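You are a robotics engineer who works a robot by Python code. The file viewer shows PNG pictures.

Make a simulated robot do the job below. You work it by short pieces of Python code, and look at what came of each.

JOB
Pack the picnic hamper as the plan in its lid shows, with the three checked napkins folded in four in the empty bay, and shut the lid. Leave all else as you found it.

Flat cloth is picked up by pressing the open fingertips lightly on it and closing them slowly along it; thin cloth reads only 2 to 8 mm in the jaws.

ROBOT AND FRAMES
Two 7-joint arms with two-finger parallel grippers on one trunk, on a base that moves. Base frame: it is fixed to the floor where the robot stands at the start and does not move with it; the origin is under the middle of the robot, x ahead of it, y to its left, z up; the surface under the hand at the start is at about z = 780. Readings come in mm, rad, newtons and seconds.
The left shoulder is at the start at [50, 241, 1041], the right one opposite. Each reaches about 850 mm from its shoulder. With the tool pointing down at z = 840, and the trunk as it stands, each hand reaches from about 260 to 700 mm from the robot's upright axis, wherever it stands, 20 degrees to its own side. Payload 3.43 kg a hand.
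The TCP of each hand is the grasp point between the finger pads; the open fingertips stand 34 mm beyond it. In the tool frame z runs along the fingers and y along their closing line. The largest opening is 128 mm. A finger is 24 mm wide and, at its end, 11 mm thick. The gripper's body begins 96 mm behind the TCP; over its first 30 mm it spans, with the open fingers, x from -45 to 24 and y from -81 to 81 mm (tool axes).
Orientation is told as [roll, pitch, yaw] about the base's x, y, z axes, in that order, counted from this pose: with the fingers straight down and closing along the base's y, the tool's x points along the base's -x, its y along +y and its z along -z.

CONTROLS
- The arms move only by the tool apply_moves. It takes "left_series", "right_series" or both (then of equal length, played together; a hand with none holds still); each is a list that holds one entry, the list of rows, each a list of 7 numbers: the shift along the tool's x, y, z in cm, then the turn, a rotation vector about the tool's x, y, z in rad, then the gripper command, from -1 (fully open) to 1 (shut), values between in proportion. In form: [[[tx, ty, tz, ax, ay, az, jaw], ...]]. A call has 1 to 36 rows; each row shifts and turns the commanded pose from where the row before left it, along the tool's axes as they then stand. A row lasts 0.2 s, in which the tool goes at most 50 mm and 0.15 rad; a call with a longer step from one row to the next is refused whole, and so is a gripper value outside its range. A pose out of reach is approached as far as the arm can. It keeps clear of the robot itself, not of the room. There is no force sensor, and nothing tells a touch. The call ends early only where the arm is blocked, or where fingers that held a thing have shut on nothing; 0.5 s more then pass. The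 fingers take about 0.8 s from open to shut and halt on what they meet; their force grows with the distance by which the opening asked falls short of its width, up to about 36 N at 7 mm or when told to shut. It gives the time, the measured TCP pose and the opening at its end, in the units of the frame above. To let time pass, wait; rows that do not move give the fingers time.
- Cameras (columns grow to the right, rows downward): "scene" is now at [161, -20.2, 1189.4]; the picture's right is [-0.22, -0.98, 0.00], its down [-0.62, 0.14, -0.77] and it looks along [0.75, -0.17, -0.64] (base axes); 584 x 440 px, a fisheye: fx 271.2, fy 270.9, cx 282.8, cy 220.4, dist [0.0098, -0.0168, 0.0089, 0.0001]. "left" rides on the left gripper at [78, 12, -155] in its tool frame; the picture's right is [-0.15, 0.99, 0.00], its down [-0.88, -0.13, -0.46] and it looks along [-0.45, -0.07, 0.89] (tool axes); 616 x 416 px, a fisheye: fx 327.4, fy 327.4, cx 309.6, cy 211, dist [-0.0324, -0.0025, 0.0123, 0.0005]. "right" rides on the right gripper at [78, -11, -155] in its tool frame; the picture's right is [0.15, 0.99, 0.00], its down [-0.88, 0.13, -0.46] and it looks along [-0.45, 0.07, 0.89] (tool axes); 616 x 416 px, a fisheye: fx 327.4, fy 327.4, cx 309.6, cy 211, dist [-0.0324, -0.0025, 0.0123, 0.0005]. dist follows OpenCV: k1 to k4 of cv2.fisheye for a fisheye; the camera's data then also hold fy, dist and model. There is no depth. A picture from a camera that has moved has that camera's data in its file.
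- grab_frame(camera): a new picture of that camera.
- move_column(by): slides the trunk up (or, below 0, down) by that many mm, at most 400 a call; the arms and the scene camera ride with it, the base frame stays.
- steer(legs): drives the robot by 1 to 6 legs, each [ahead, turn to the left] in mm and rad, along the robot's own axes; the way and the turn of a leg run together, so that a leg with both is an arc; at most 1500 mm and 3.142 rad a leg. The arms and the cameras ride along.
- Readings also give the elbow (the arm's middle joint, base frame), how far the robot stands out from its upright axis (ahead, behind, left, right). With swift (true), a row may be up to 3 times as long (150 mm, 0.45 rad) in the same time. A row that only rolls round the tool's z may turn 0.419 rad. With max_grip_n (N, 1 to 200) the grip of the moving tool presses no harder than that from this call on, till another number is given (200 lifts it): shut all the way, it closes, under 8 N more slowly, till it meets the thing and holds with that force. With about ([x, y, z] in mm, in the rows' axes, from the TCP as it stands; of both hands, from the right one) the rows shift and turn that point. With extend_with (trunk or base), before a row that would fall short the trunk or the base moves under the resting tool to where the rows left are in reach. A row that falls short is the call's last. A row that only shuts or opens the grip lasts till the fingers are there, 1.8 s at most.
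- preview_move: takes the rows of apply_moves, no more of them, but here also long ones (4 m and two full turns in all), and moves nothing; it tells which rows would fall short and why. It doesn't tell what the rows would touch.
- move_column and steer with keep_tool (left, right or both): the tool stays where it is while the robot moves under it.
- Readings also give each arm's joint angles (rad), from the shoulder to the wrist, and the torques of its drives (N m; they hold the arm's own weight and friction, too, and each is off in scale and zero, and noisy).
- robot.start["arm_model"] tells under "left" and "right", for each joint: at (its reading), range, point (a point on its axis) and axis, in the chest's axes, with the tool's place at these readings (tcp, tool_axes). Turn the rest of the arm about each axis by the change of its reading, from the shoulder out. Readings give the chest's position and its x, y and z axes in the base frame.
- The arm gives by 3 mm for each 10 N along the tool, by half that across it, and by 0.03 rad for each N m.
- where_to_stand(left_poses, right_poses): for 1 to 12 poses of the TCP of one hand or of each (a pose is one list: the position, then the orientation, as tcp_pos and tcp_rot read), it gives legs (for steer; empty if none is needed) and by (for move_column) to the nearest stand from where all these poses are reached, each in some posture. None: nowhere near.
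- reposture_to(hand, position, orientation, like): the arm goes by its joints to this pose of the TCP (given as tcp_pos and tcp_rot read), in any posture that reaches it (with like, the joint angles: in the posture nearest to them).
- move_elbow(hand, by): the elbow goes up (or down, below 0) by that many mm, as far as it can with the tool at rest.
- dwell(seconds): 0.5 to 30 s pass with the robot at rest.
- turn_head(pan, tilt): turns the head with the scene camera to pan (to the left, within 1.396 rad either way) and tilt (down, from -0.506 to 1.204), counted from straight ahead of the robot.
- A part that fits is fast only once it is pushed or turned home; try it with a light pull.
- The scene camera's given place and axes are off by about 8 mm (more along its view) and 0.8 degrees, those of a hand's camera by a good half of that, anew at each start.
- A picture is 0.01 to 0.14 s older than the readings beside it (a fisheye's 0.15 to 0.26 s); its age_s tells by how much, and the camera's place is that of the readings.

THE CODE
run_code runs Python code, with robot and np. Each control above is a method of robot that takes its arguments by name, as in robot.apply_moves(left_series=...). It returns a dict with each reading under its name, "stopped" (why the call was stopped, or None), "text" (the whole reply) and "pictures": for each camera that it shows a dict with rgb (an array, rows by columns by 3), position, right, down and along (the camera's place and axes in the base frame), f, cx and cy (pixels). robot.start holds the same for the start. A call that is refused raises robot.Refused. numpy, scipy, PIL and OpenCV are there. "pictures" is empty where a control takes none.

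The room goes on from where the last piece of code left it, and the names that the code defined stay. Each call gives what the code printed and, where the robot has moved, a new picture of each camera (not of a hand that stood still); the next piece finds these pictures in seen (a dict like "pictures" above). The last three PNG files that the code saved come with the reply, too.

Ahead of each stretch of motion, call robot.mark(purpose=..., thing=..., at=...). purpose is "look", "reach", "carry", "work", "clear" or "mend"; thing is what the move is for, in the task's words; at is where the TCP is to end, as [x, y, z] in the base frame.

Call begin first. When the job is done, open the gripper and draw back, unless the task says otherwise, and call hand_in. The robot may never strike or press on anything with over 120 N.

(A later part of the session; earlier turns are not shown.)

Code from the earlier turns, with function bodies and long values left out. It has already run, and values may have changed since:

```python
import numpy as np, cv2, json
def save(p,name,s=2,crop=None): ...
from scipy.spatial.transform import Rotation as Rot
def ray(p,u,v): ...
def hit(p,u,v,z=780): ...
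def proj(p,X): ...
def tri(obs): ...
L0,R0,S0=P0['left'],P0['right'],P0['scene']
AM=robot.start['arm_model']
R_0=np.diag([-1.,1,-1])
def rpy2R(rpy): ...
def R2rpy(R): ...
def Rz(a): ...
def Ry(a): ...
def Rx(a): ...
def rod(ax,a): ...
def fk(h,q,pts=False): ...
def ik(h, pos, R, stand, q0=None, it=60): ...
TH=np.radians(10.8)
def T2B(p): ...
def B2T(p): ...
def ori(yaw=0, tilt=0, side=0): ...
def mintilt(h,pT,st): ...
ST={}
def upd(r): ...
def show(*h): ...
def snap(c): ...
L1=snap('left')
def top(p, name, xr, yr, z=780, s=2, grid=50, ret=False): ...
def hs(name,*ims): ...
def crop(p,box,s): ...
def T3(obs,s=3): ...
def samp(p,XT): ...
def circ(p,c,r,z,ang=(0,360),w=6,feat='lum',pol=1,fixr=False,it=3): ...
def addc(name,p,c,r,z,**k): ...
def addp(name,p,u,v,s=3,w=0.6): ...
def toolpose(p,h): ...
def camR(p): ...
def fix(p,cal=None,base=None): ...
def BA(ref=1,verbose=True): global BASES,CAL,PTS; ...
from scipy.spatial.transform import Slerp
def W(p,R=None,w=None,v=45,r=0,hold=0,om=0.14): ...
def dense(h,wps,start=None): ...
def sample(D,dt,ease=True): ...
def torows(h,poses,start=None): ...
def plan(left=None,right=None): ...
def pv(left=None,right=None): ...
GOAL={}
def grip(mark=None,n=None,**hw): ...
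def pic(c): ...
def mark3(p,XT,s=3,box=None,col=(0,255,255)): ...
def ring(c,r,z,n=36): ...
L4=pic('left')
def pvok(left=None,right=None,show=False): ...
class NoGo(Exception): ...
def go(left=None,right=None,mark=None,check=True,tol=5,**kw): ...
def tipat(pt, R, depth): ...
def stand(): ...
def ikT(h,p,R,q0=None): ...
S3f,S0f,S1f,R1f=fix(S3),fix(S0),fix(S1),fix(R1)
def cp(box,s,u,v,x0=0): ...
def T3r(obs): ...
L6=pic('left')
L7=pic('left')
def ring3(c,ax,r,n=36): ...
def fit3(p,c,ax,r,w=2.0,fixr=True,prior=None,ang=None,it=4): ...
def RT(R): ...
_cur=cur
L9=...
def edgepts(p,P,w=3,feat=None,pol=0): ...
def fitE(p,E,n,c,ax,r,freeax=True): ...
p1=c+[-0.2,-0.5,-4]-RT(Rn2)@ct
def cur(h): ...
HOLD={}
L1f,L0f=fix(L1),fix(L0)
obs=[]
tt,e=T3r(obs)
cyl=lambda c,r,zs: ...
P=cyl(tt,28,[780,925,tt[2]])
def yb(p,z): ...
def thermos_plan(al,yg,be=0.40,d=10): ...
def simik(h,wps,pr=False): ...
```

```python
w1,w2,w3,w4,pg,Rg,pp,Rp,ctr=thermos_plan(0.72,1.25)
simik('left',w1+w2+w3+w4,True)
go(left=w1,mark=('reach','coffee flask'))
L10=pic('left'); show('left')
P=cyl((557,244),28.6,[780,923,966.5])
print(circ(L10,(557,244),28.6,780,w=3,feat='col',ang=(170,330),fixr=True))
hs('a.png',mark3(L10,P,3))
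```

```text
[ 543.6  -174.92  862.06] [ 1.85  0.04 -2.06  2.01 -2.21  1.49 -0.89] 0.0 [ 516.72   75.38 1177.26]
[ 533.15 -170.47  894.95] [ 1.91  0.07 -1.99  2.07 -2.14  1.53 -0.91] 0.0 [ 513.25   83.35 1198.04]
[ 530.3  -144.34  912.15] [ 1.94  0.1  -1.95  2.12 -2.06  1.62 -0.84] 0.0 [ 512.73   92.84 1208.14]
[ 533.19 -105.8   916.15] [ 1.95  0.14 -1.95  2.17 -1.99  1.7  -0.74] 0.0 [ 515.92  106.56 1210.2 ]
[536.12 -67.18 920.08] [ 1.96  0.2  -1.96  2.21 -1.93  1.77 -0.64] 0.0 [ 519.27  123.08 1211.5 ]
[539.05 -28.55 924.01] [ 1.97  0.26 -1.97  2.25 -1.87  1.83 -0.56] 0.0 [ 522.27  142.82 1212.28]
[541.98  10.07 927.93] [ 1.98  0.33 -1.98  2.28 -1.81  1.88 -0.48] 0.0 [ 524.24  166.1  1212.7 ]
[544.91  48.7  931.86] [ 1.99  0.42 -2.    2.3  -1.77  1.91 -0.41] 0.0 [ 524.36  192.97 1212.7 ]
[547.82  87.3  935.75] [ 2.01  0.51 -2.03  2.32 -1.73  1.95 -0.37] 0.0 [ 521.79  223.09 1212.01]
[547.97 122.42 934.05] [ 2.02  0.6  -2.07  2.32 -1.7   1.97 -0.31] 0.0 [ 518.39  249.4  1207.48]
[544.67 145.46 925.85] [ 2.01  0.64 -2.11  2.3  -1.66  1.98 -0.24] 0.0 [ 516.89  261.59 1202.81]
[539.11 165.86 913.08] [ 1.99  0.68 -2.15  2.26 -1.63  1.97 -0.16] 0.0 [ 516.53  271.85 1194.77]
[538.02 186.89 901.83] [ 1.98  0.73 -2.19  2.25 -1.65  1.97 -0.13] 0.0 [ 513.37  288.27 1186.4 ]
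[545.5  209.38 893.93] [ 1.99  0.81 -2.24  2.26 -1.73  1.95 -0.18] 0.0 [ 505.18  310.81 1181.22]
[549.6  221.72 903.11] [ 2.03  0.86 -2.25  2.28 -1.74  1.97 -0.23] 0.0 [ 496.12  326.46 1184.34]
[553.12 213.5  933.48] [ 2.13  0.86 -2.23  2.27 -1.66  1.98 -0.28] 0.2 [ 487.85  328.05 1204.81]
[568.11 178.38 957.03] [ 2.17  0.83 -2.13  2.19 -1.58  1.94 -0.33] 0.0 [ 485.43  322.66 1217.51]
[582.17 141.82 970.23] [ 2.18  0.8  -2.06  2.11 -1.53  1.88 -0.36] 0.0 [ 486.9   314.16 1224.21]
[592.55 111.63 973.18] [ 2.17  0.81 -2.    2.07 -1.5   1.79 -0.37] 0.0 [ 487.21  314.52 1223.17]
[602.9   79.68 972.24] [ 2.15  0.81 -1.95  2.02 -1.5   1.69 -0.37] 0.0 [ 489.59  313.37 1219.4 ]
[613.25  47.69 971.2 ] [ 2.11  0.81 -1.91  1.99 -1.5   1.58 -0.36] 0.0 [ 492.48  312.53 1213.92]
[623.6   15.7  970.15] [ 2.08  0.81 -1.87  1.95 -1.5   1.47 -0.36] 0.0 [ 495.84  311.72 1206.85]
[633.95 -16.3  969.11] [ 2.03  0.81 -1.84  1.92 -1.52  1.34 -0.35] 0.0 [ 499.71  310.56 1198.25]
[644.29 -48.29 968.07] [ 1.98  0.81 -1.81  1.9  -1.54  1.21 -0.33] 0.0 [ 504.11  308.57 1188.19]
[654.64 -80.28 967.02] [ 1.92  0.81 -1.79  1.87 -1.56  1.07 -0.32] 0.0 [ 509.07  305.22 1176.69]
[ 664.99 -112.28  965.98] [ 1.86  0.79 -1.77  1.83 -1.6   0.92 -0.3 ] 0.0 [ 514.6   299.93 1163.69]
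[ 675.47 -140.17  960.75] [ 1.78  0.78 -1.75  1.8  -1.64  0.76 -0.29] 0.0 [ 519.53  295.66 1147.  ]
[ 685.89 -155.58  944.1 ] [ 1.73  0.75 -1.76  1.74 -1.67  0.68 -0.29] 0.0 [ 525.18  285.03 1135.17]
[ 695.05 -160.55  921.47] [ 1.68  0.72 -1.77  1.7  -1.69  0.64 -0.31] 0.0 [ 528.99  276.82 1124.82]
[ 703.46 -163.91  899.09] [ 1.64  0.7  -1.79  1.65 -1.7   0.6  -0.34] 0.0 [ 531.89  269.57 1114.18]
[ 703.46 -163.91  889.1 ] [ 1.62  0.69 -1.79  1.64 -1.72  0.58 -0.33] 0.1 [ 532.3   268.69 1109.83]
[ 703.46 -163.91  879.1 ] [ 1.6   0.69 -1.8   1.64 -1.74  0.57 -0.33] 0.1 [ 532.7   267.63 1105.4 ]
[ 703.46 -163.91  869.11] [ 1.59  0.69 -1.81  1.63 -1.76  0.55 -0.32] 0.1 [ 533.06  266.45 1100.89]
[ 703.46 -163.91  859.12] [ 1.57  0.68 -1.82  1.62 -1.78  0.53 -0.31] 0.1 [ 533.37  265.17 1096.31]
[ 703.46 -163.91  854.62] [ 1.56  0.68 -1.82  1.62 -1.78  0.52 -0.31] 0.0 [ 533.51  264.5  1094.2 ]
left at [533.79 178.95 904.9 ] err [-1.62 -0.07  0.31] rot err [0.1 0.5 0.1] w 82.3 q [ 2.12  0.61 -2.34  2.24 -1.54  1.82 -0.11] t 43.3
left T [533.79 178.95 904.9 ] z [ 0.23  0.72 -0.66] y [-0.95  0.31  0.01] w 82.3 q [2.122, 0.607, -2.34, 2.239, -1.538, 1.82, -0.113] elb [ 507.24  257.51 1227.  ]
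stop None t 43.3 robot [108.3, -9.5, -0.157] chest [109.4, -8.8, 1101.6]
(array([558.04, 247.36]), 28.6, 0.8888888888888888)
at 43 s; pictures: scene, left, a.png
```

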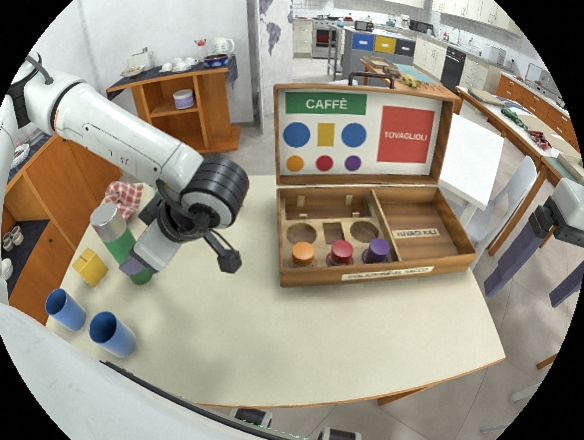

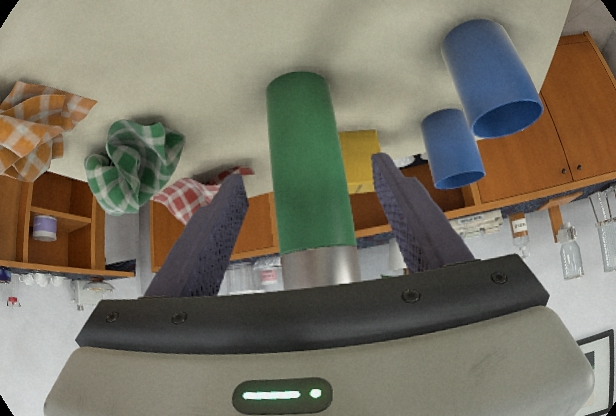

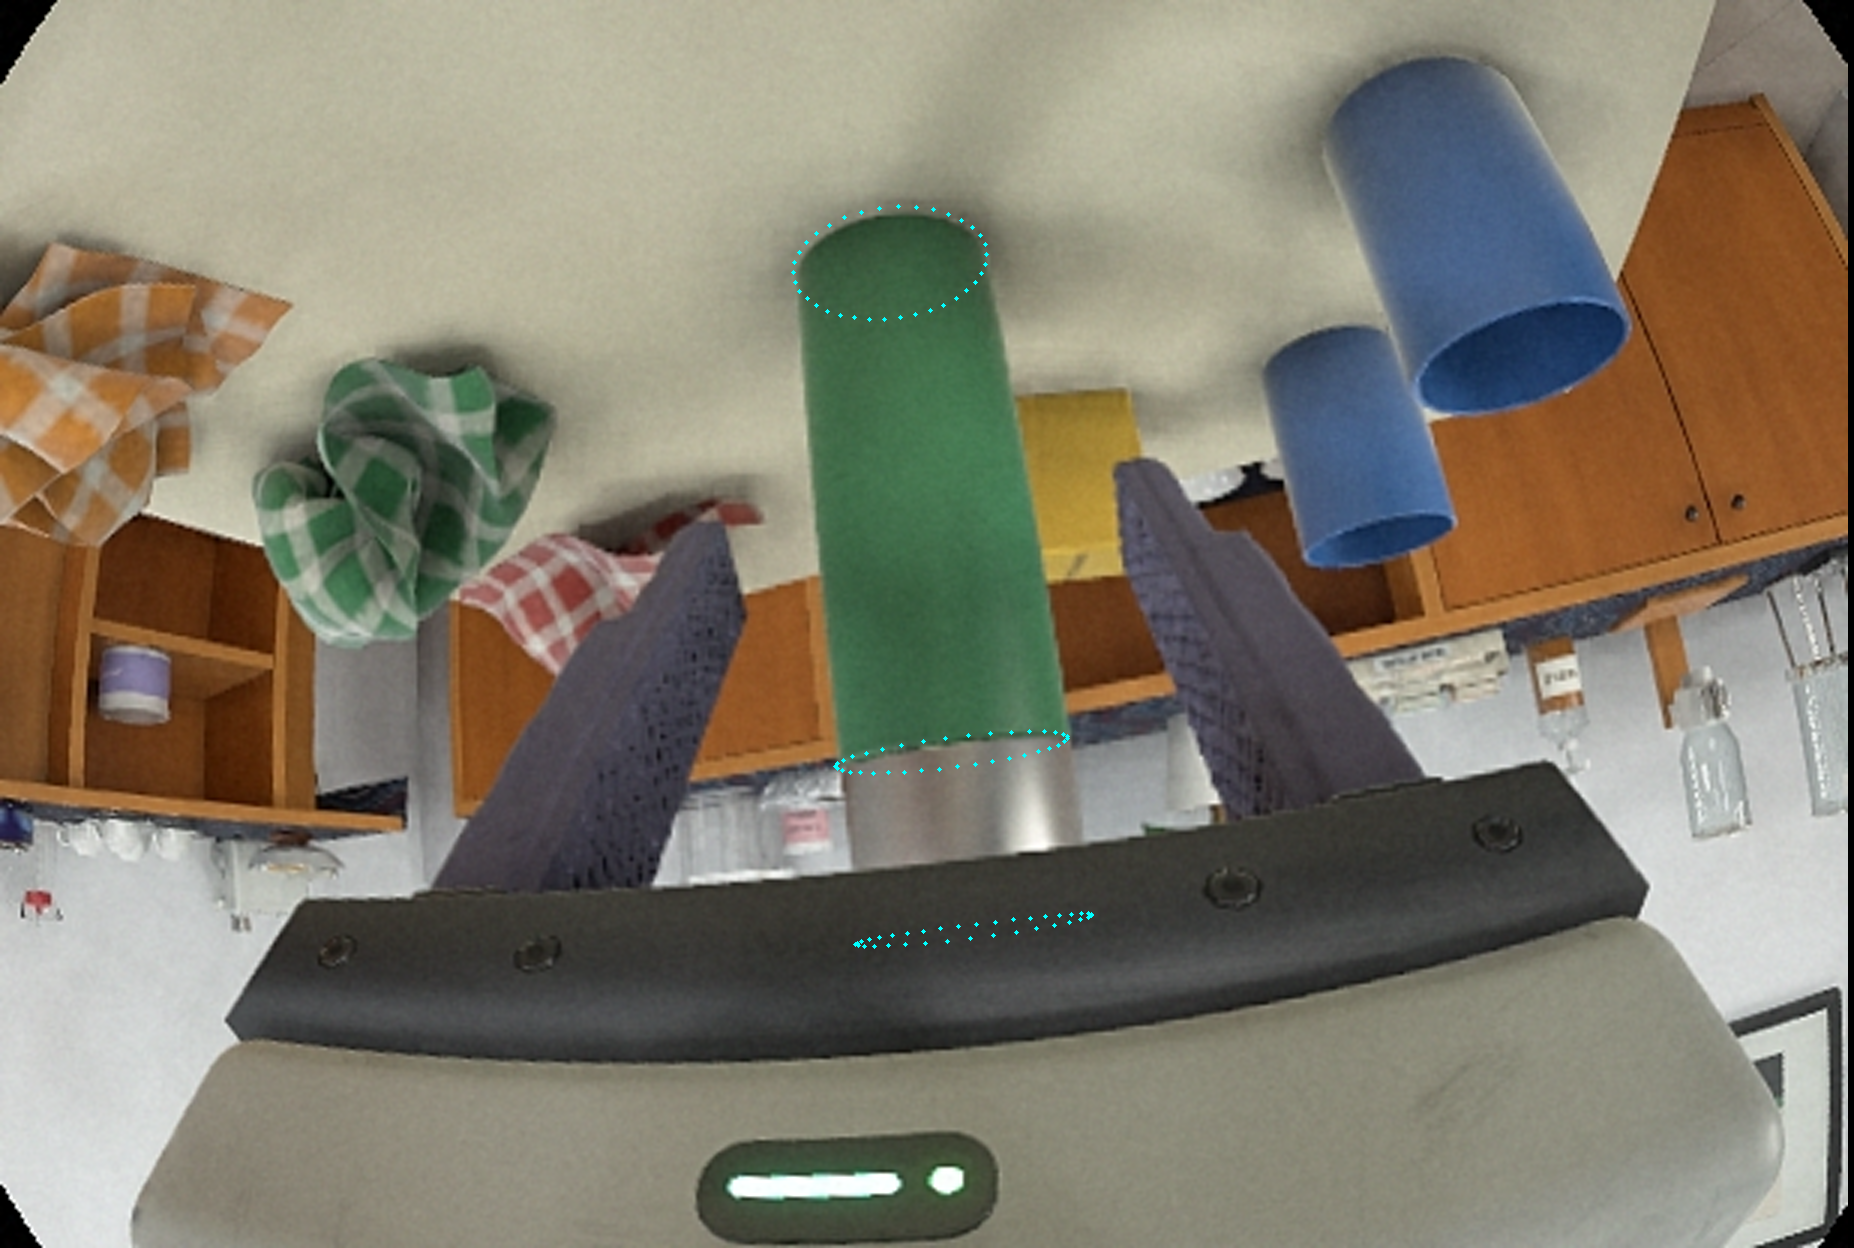

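```python
go(left=[W(pg+[0.2,0.7,0],w=72,v=25)],mark=('reach','coffee flask'))
grip(left=0,n=36)
La=pic('left'); ta,Ra=cur('left')
go(left=w3[:3],mark=('carry','coffee flask'))
Lb=pic('left'); tb,Rb_=cur('left')
P=cyl((557,244),28.4,[780,923,966.5]); Pt=(P-ta)@RT(Ra)
Sc=pic('scene')
hs('a.png',mark3(La,P,3,(160,0,460,330)),mark3(Lb,Pt@RT(Rb_).T+tb,3,(160,0,460,330)))
hs('b.png',mark3(Sc,Pt@RT(Rb_).T+tb,6,(220,90,440,280)))
```

```text
left at [549.8  221.81 890.  ] err [ 0.   -0.62  0.41] rot err [-0.1 -0.4  0.1] w 74.5 q [ 2.14  0.75 -2.45  2.26 -1.7   1.8  -0.19] t 44.3
left grip 56.9 [549.78 221.71 890.1 ] None
left at [ 679.35 -153.62  963.7 ] err [ 0.89  0.29 -0.92] rot err [0.1 0.3 0.1] w 56.9 q [ 1.88  0.74 -1.89  1.77 -1.58  0.64 -0.27] t 49.3
at 49 s; pictures: scene, left, a.png, b.png
```

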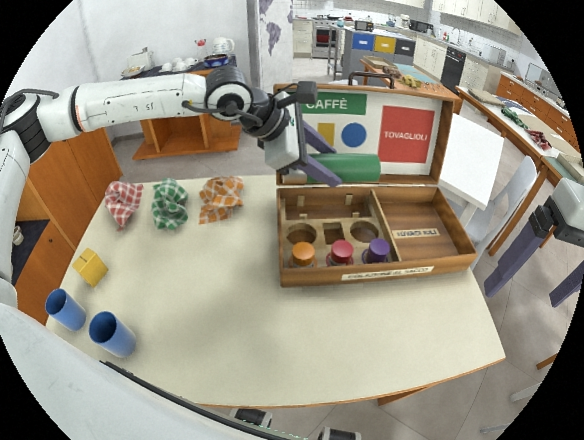

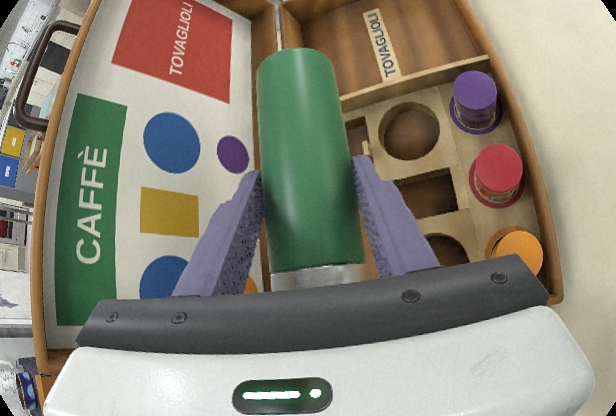

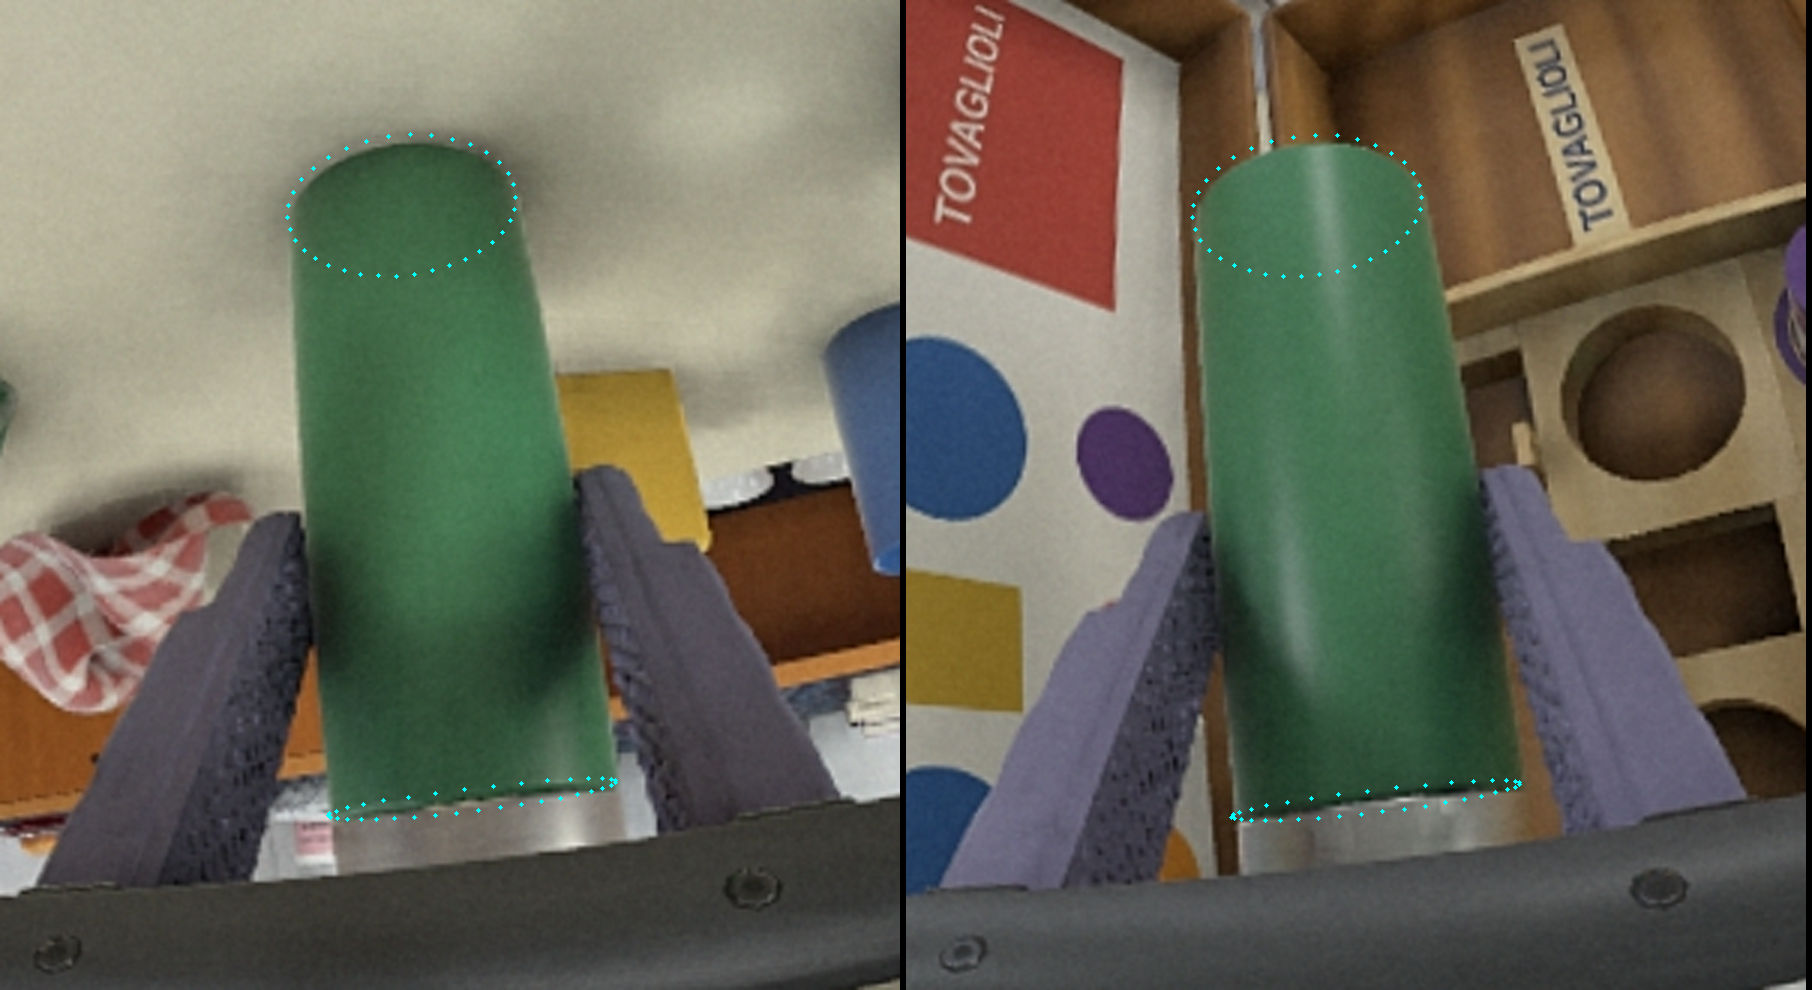

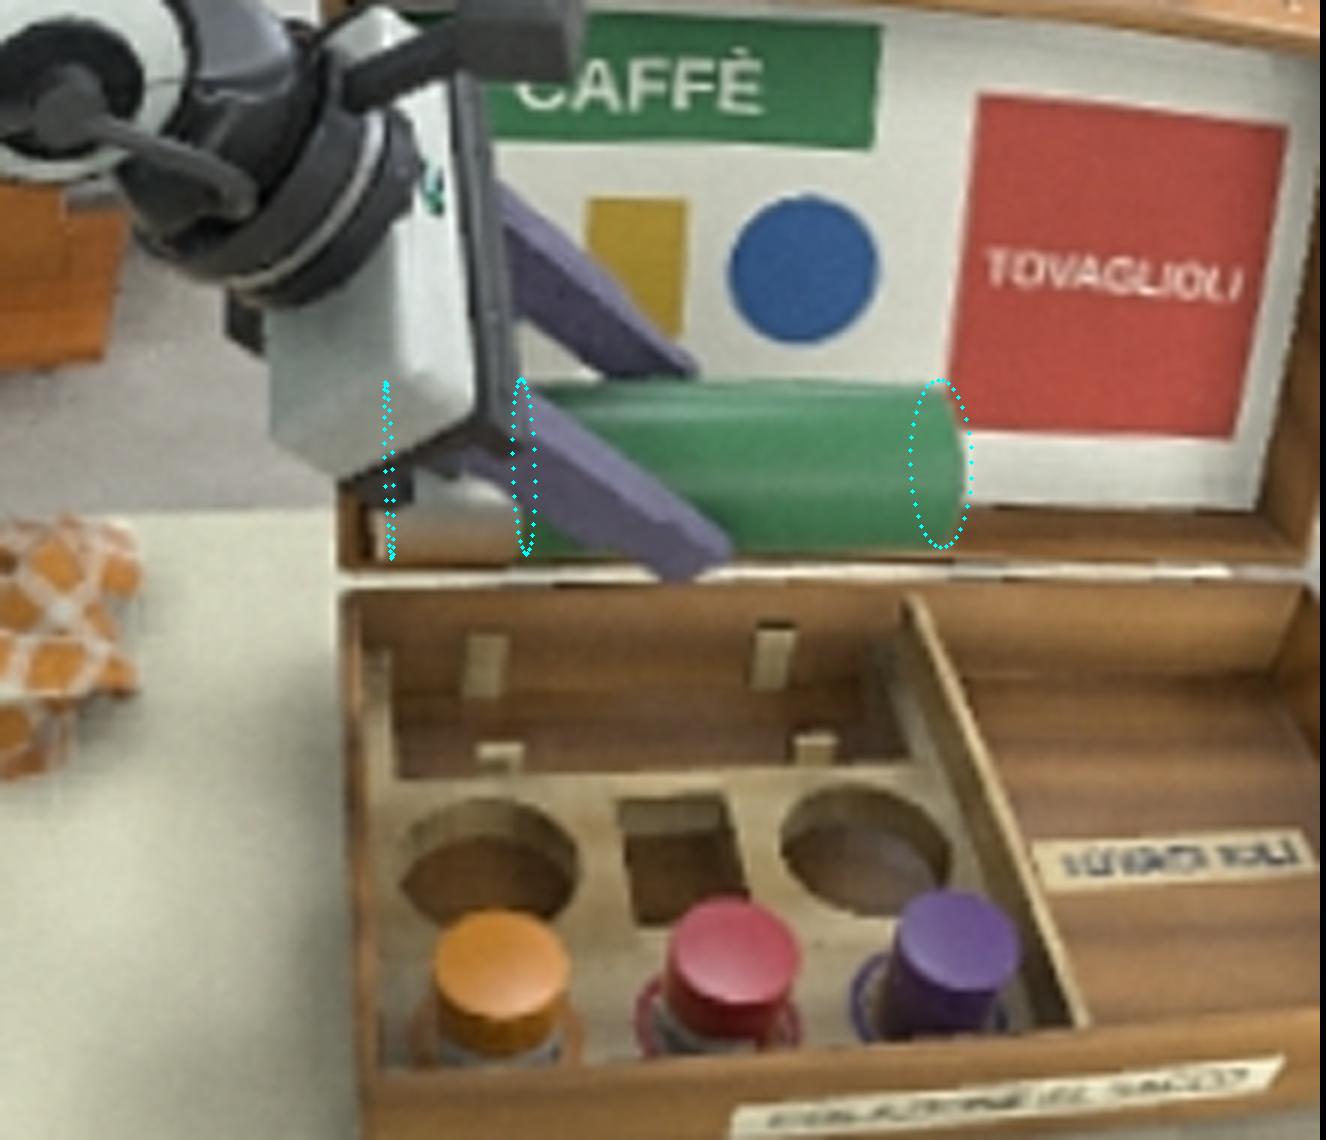

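```python
pp2=pp+[0,-1,0]
go(left=[W(pp2+[0,0,50],v=30,r=15),W(pp2+[0,0,15],v=18),W(pp2,v=7)],mark=('carry','coffee flask'),tol=3)
print(ST['left_joint torques'])
Lb=pic('left'); tb,Rb_=cur('left'); Sc=pic('scene')
pegs=np.array([[682.2,y,821] for y in(-111,-127,-233,-249)]+[[743.4,y,821] for y in(-111,-127,-233,-249)]+[[677.5,-280.5,807.4],[677.5,-80,807.4]])
hs('a.png',mark3(Lb,np.vstack([Pt@RT(Rb_).T+tb,pegs]),4,(160,0,460,330)))
hs('b.png',mark3(Sc,Pt@RT(Rb_).T+tb,8,(240,140,420,280)))
```

```text
left at [ 703.49 -164.74  856.5 ] err [0.03 0.17 1.88] rot err [-0.1 -0.4  0.1] w 56.9 q [ 1.67  0.65 -1.97  1.62 -1.74  0.44 -0.26] t 51.2
[15.78, 0.13, 7.44, -1.4, -0.16, -1.27, 0.1]
at 51 s; pictures: scene, left, a.png, b.png
```

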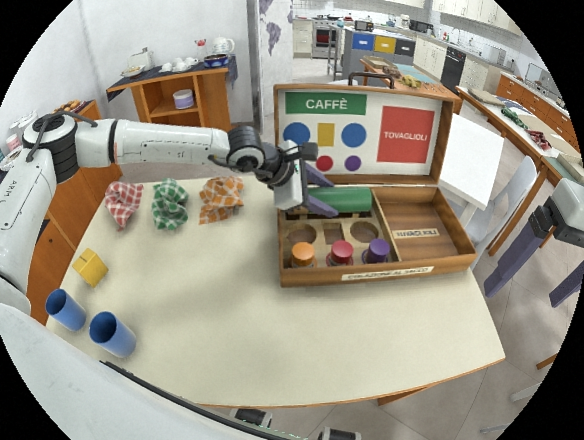

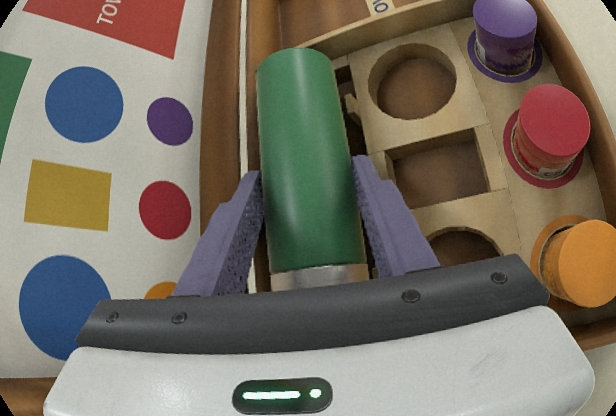

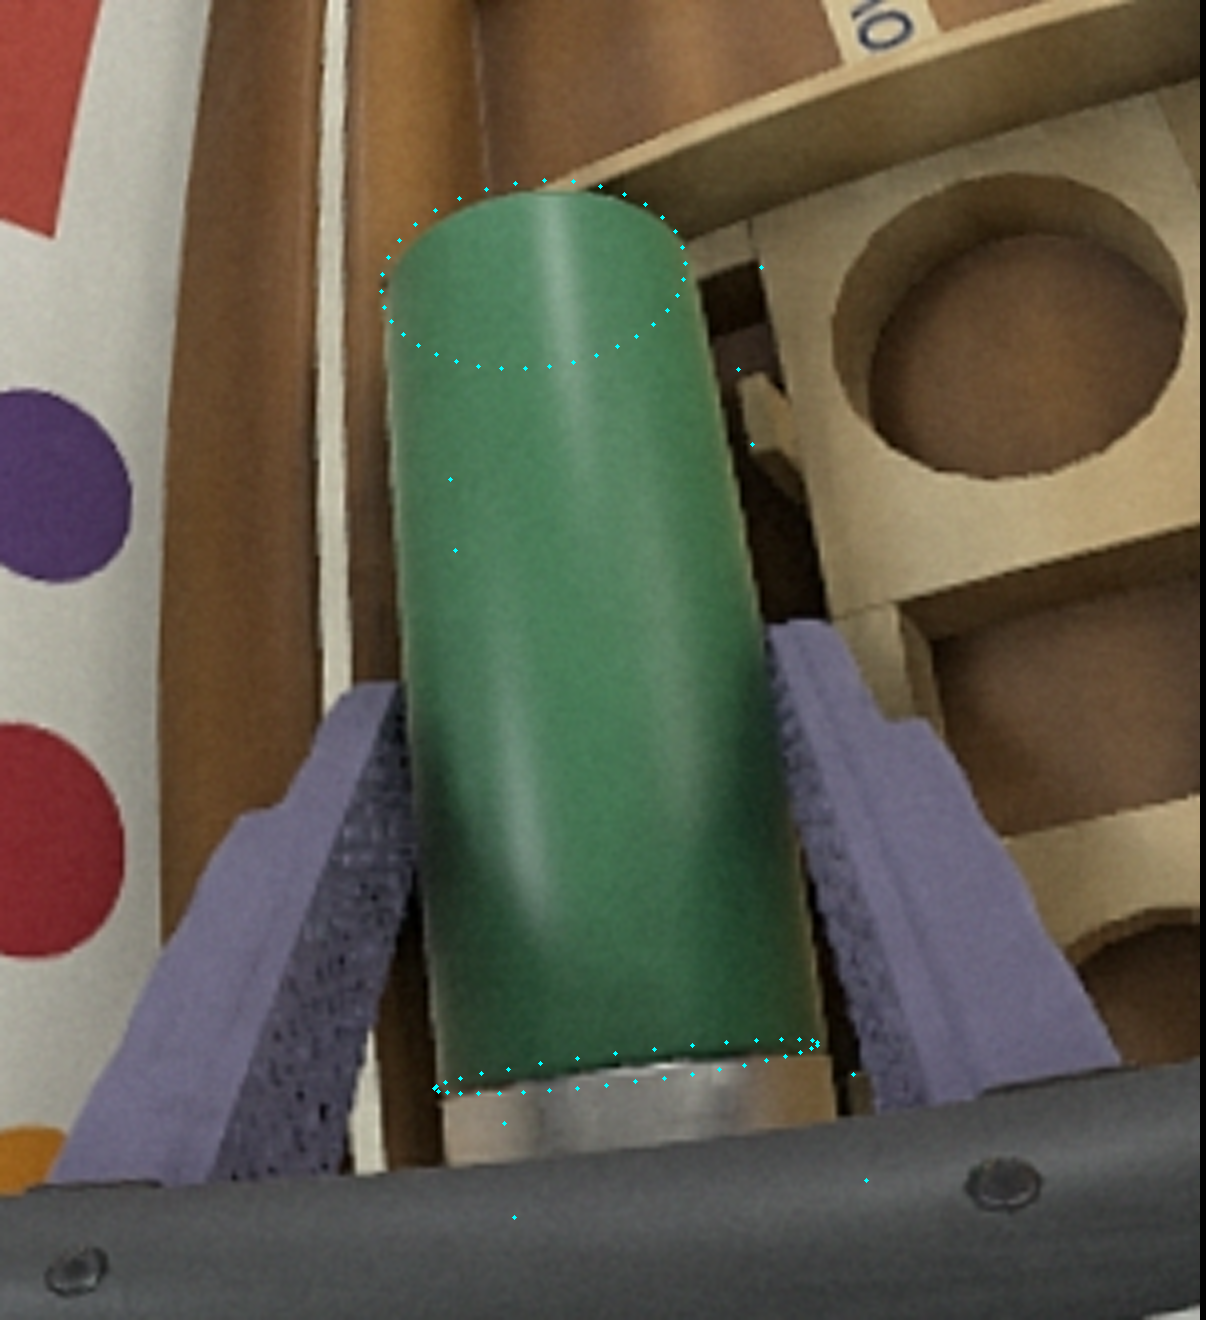

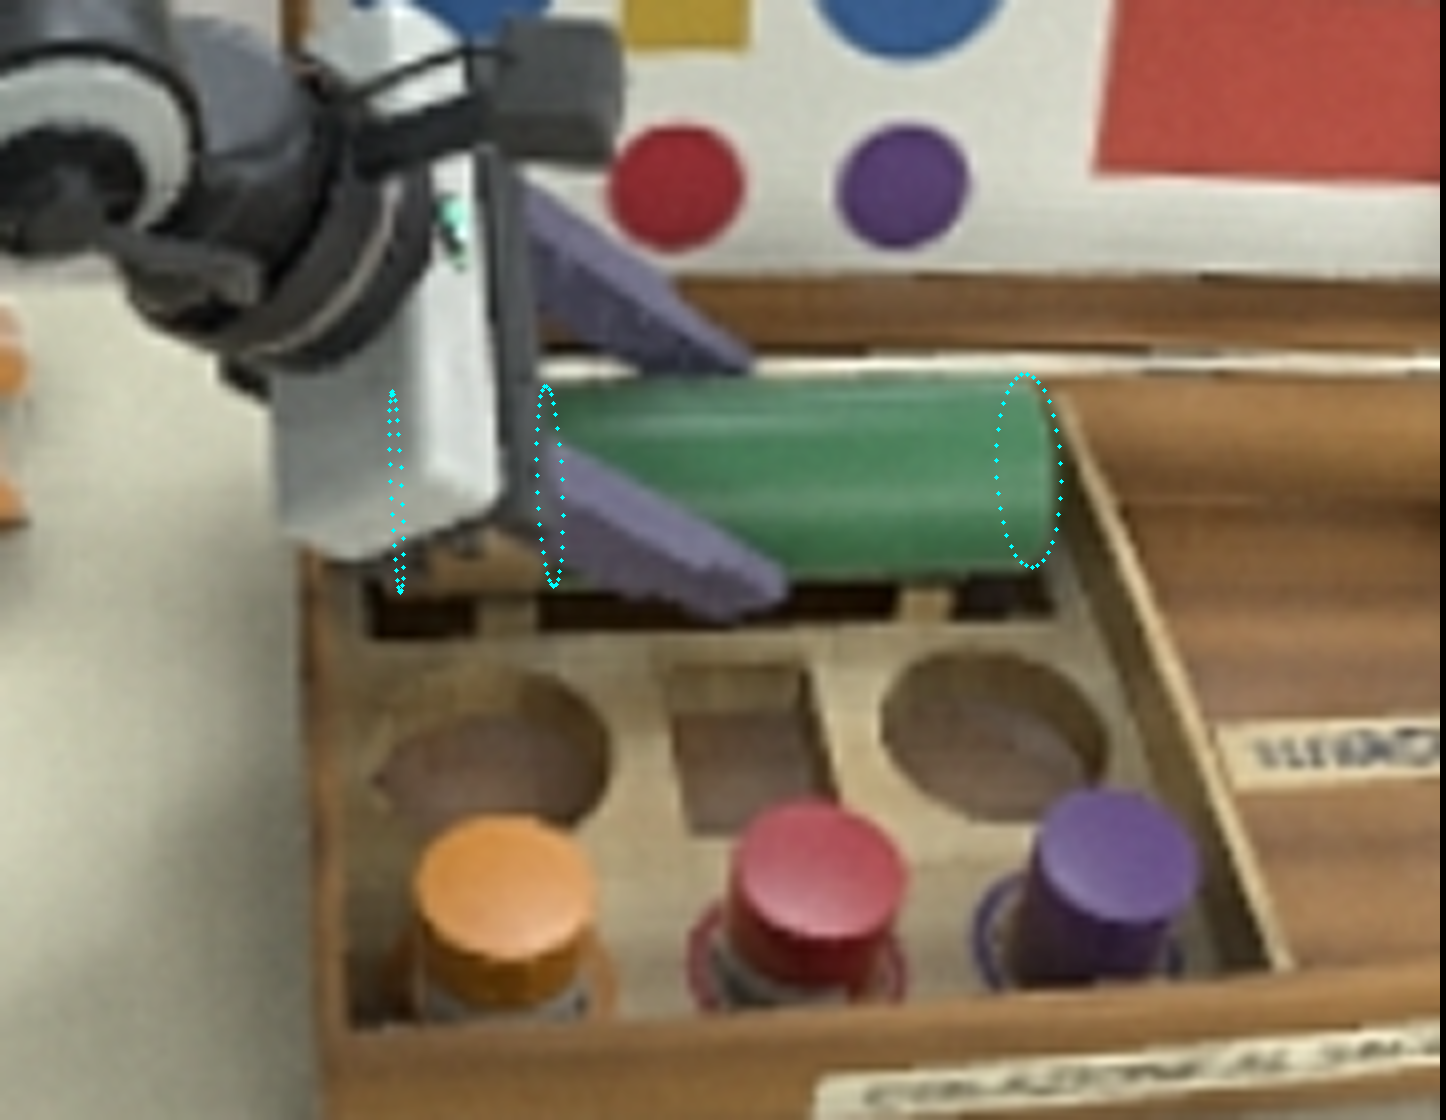

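```python
grip(left=62,mark=('clear','coffee flask'))
Sc=pic('scene'); Lc=pic('left')
t,R=cur('left')
bx=np.array([549.5,381,841.]); by=-0.445
wp=[W(t+[-22,8,55],v=30,r=25),W(t+[-60,160,95],ori(0.8,-0.2),r=60),W(bx+[0,0,85],ori(by),w=66,r=20),W(bx+[0,0,62],v=25)]
hs('a.png',crop(Lc,(160,0,460,330),3),crop(Sc,(240,140,420,280),6))
hs('b.png',top(L1f,None,(590,680),(-225,-135),z=807.4,s=8,grid=10),top(Lb,None,(590,680),(-225,-135),z=807.4,s=8,grid=10))
print(pvok(left=wp),simik('left',wp))
```

```text
left grip 61.6 [ 704.26 -164.99  857.  ] None
preview 20 rows: left hand would fall short: row 19 (row 19: joint 7 at its end (1 is at the shoulder); short by 24.0 mm and 0.07 rad; another posture of the arm reaches the last pose; with extend_with the robot looks for a place from which the rows are in reach)
False (np.float64(41.0), array([0.81, 0.73, 0.6 , 0.49, 1.12, 0.11, 0.03]))
at 52 s; pictures: scene, left, a.png, b.png
```

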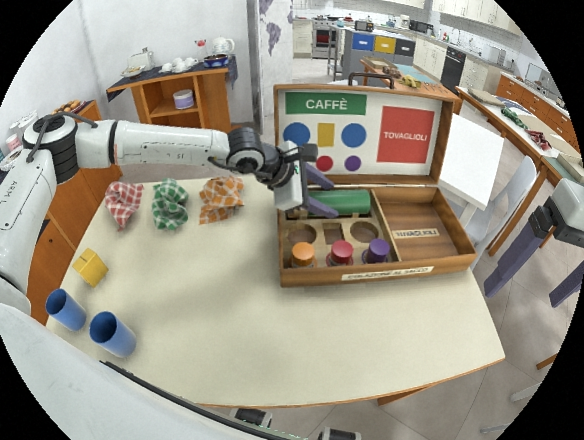

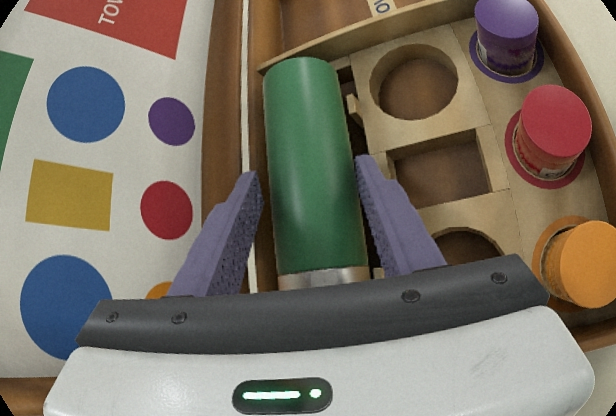

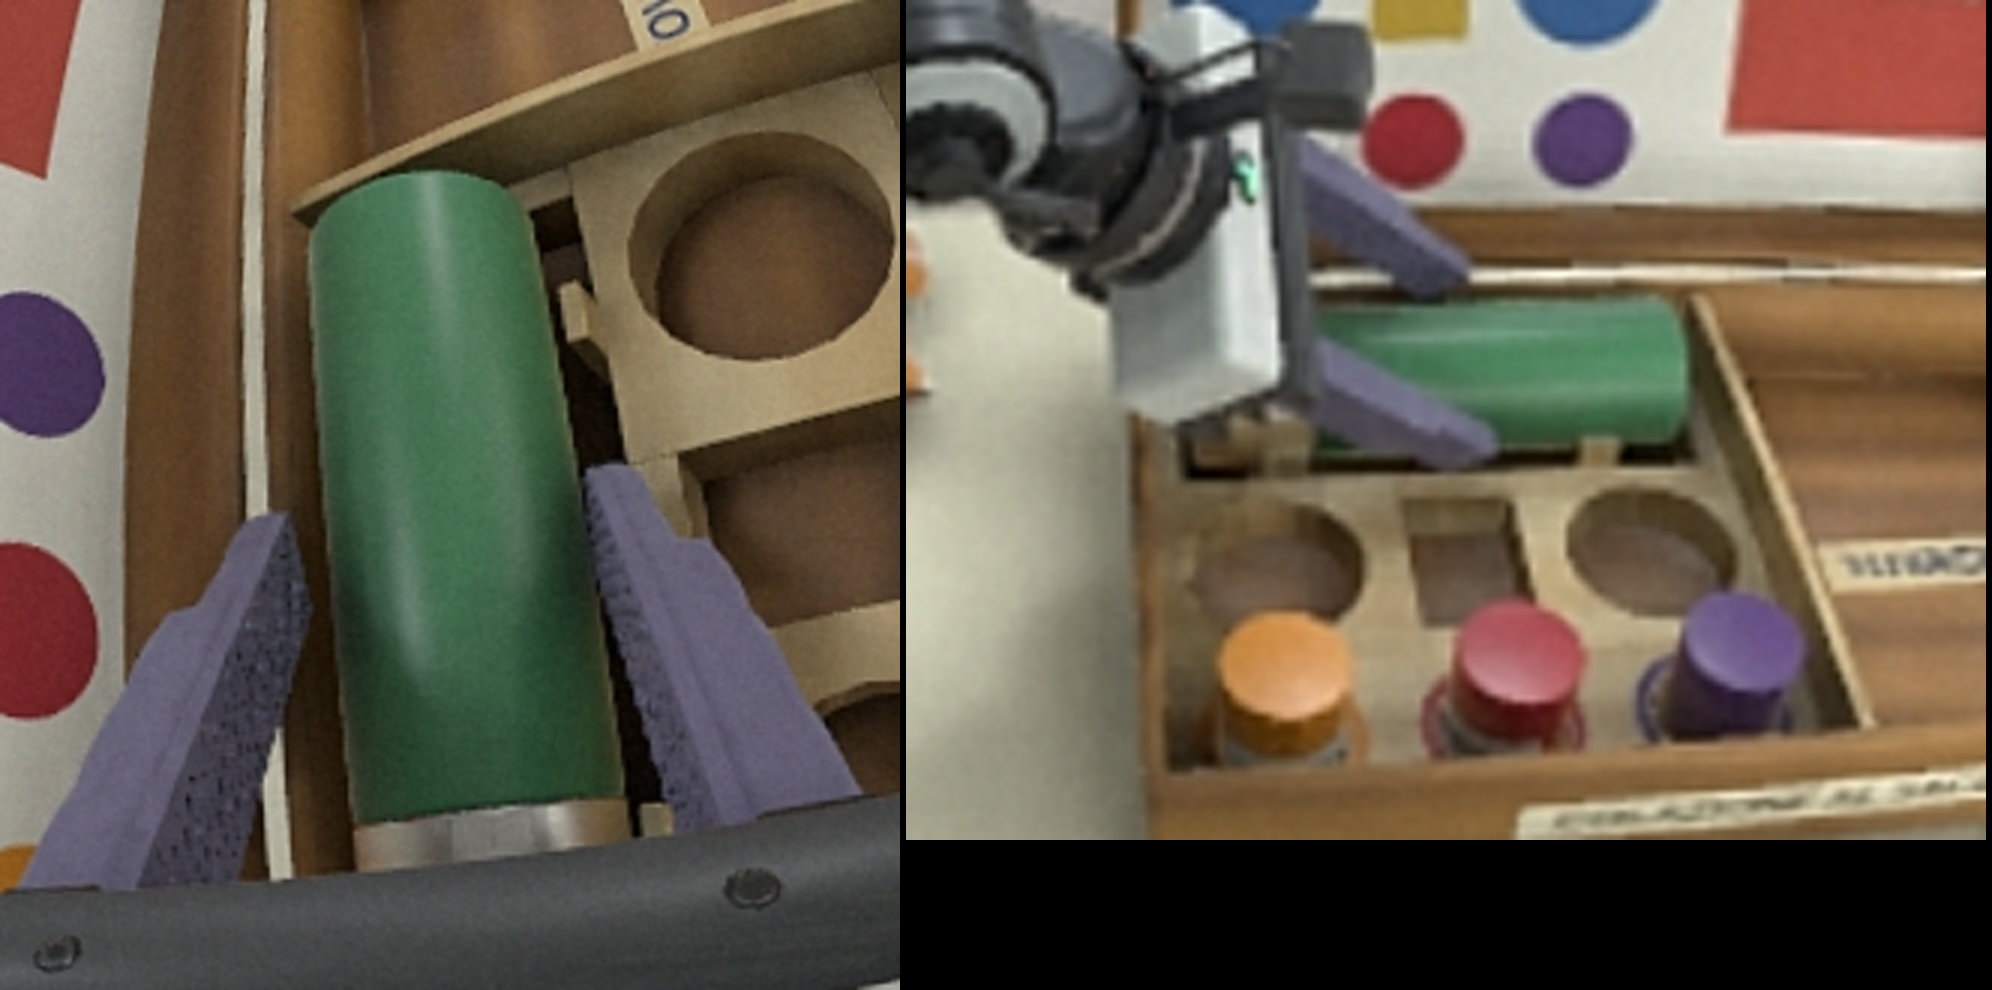

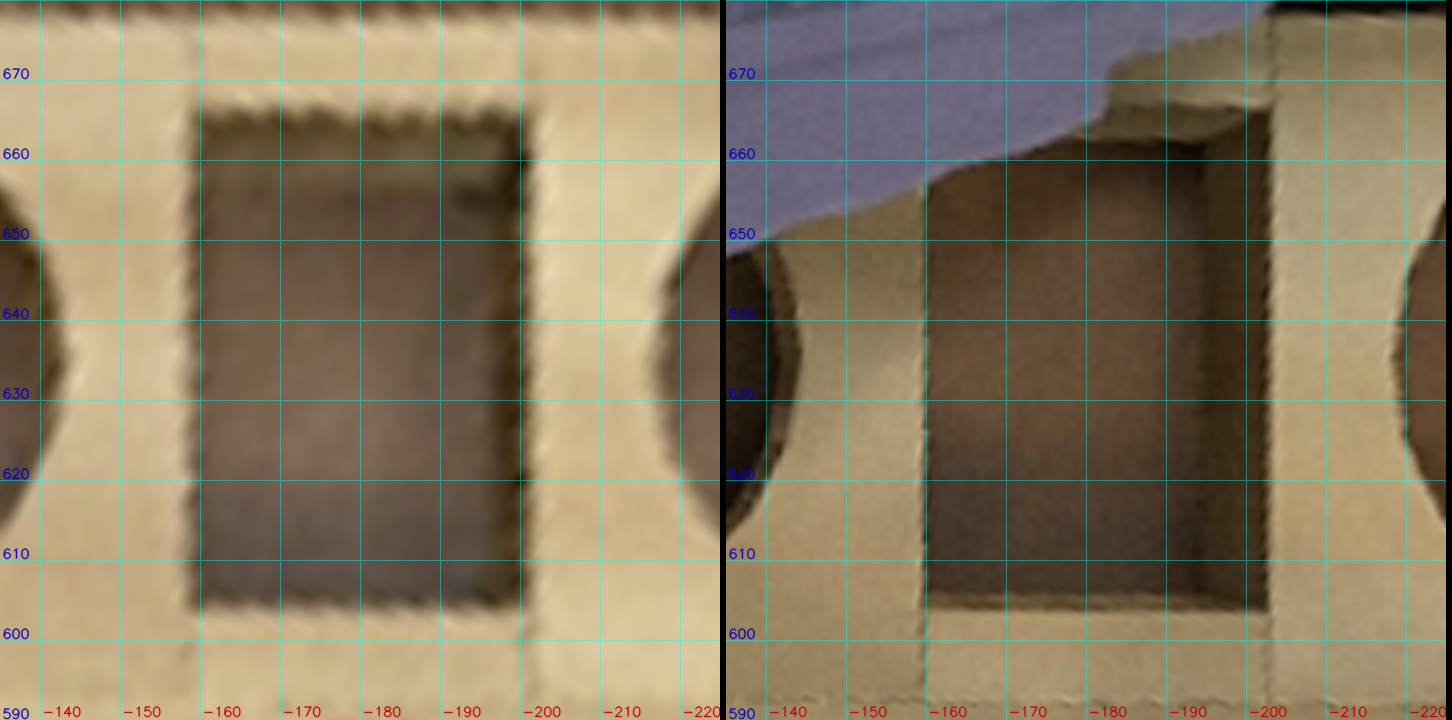

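```python
gy=by+np.pi/2
wp=[W(t+[-22,8,55],v=30,r=25),W(t+[-60,160,95],ori(1.3,-0.3),r=60),W(bx+[0,0,90],ori(gy),w=84,r=20),W(bx+[0,0,62],v=25)]
print(simik('left',wp+[W(bx+[0,0,8]),W((635,-180,930),ori(np.pi/2)),W((635,-180,857))]))
go(left=wp,mark=('reach','yellow box'))
L11=pic('left')
def rect(c,yaw,a,b,z,n=8):
    t=np.linspace(-1,1,n,endpoint=False); o=np.ones(n); P=np.vstack([np.c_[t,o],np.c_[o,-t],np.c_[-t,-o],np.c_[-o,t]])*[a/2,b/2]
    return np.c_[P@Rz(yaw)[:2,:2].T+c[:2],np.full(len(P),z)]
hs('a.png',mark3(L11,np.vstack([rect(bx,by,58,38.5,841),rect(bx,by,58,38.5,780)]),3))
hs('b.png',top(L11,None,(500,600),(330,430),z=841,s=8,grid=10),top(L11,None,(500,600),(330,430),z=780,s=8,grid=10))
```

```text
(np.float64(0.1), array([0.7 , 0.5 , 0.34, 0.43, 1.12, 0.07, 1.41]))
left at [549.32 382.04 902.8 ] err [-0.18  1.04 -0.2 ] rot err [ 0.   0.2 -0. ] w 83.9 q [ 2.01  1.87 -1.78  1.95 -1.61  1.82 -1.58] t 56.2
at 56 s; pictures: scene, left, a.png, b.png
```

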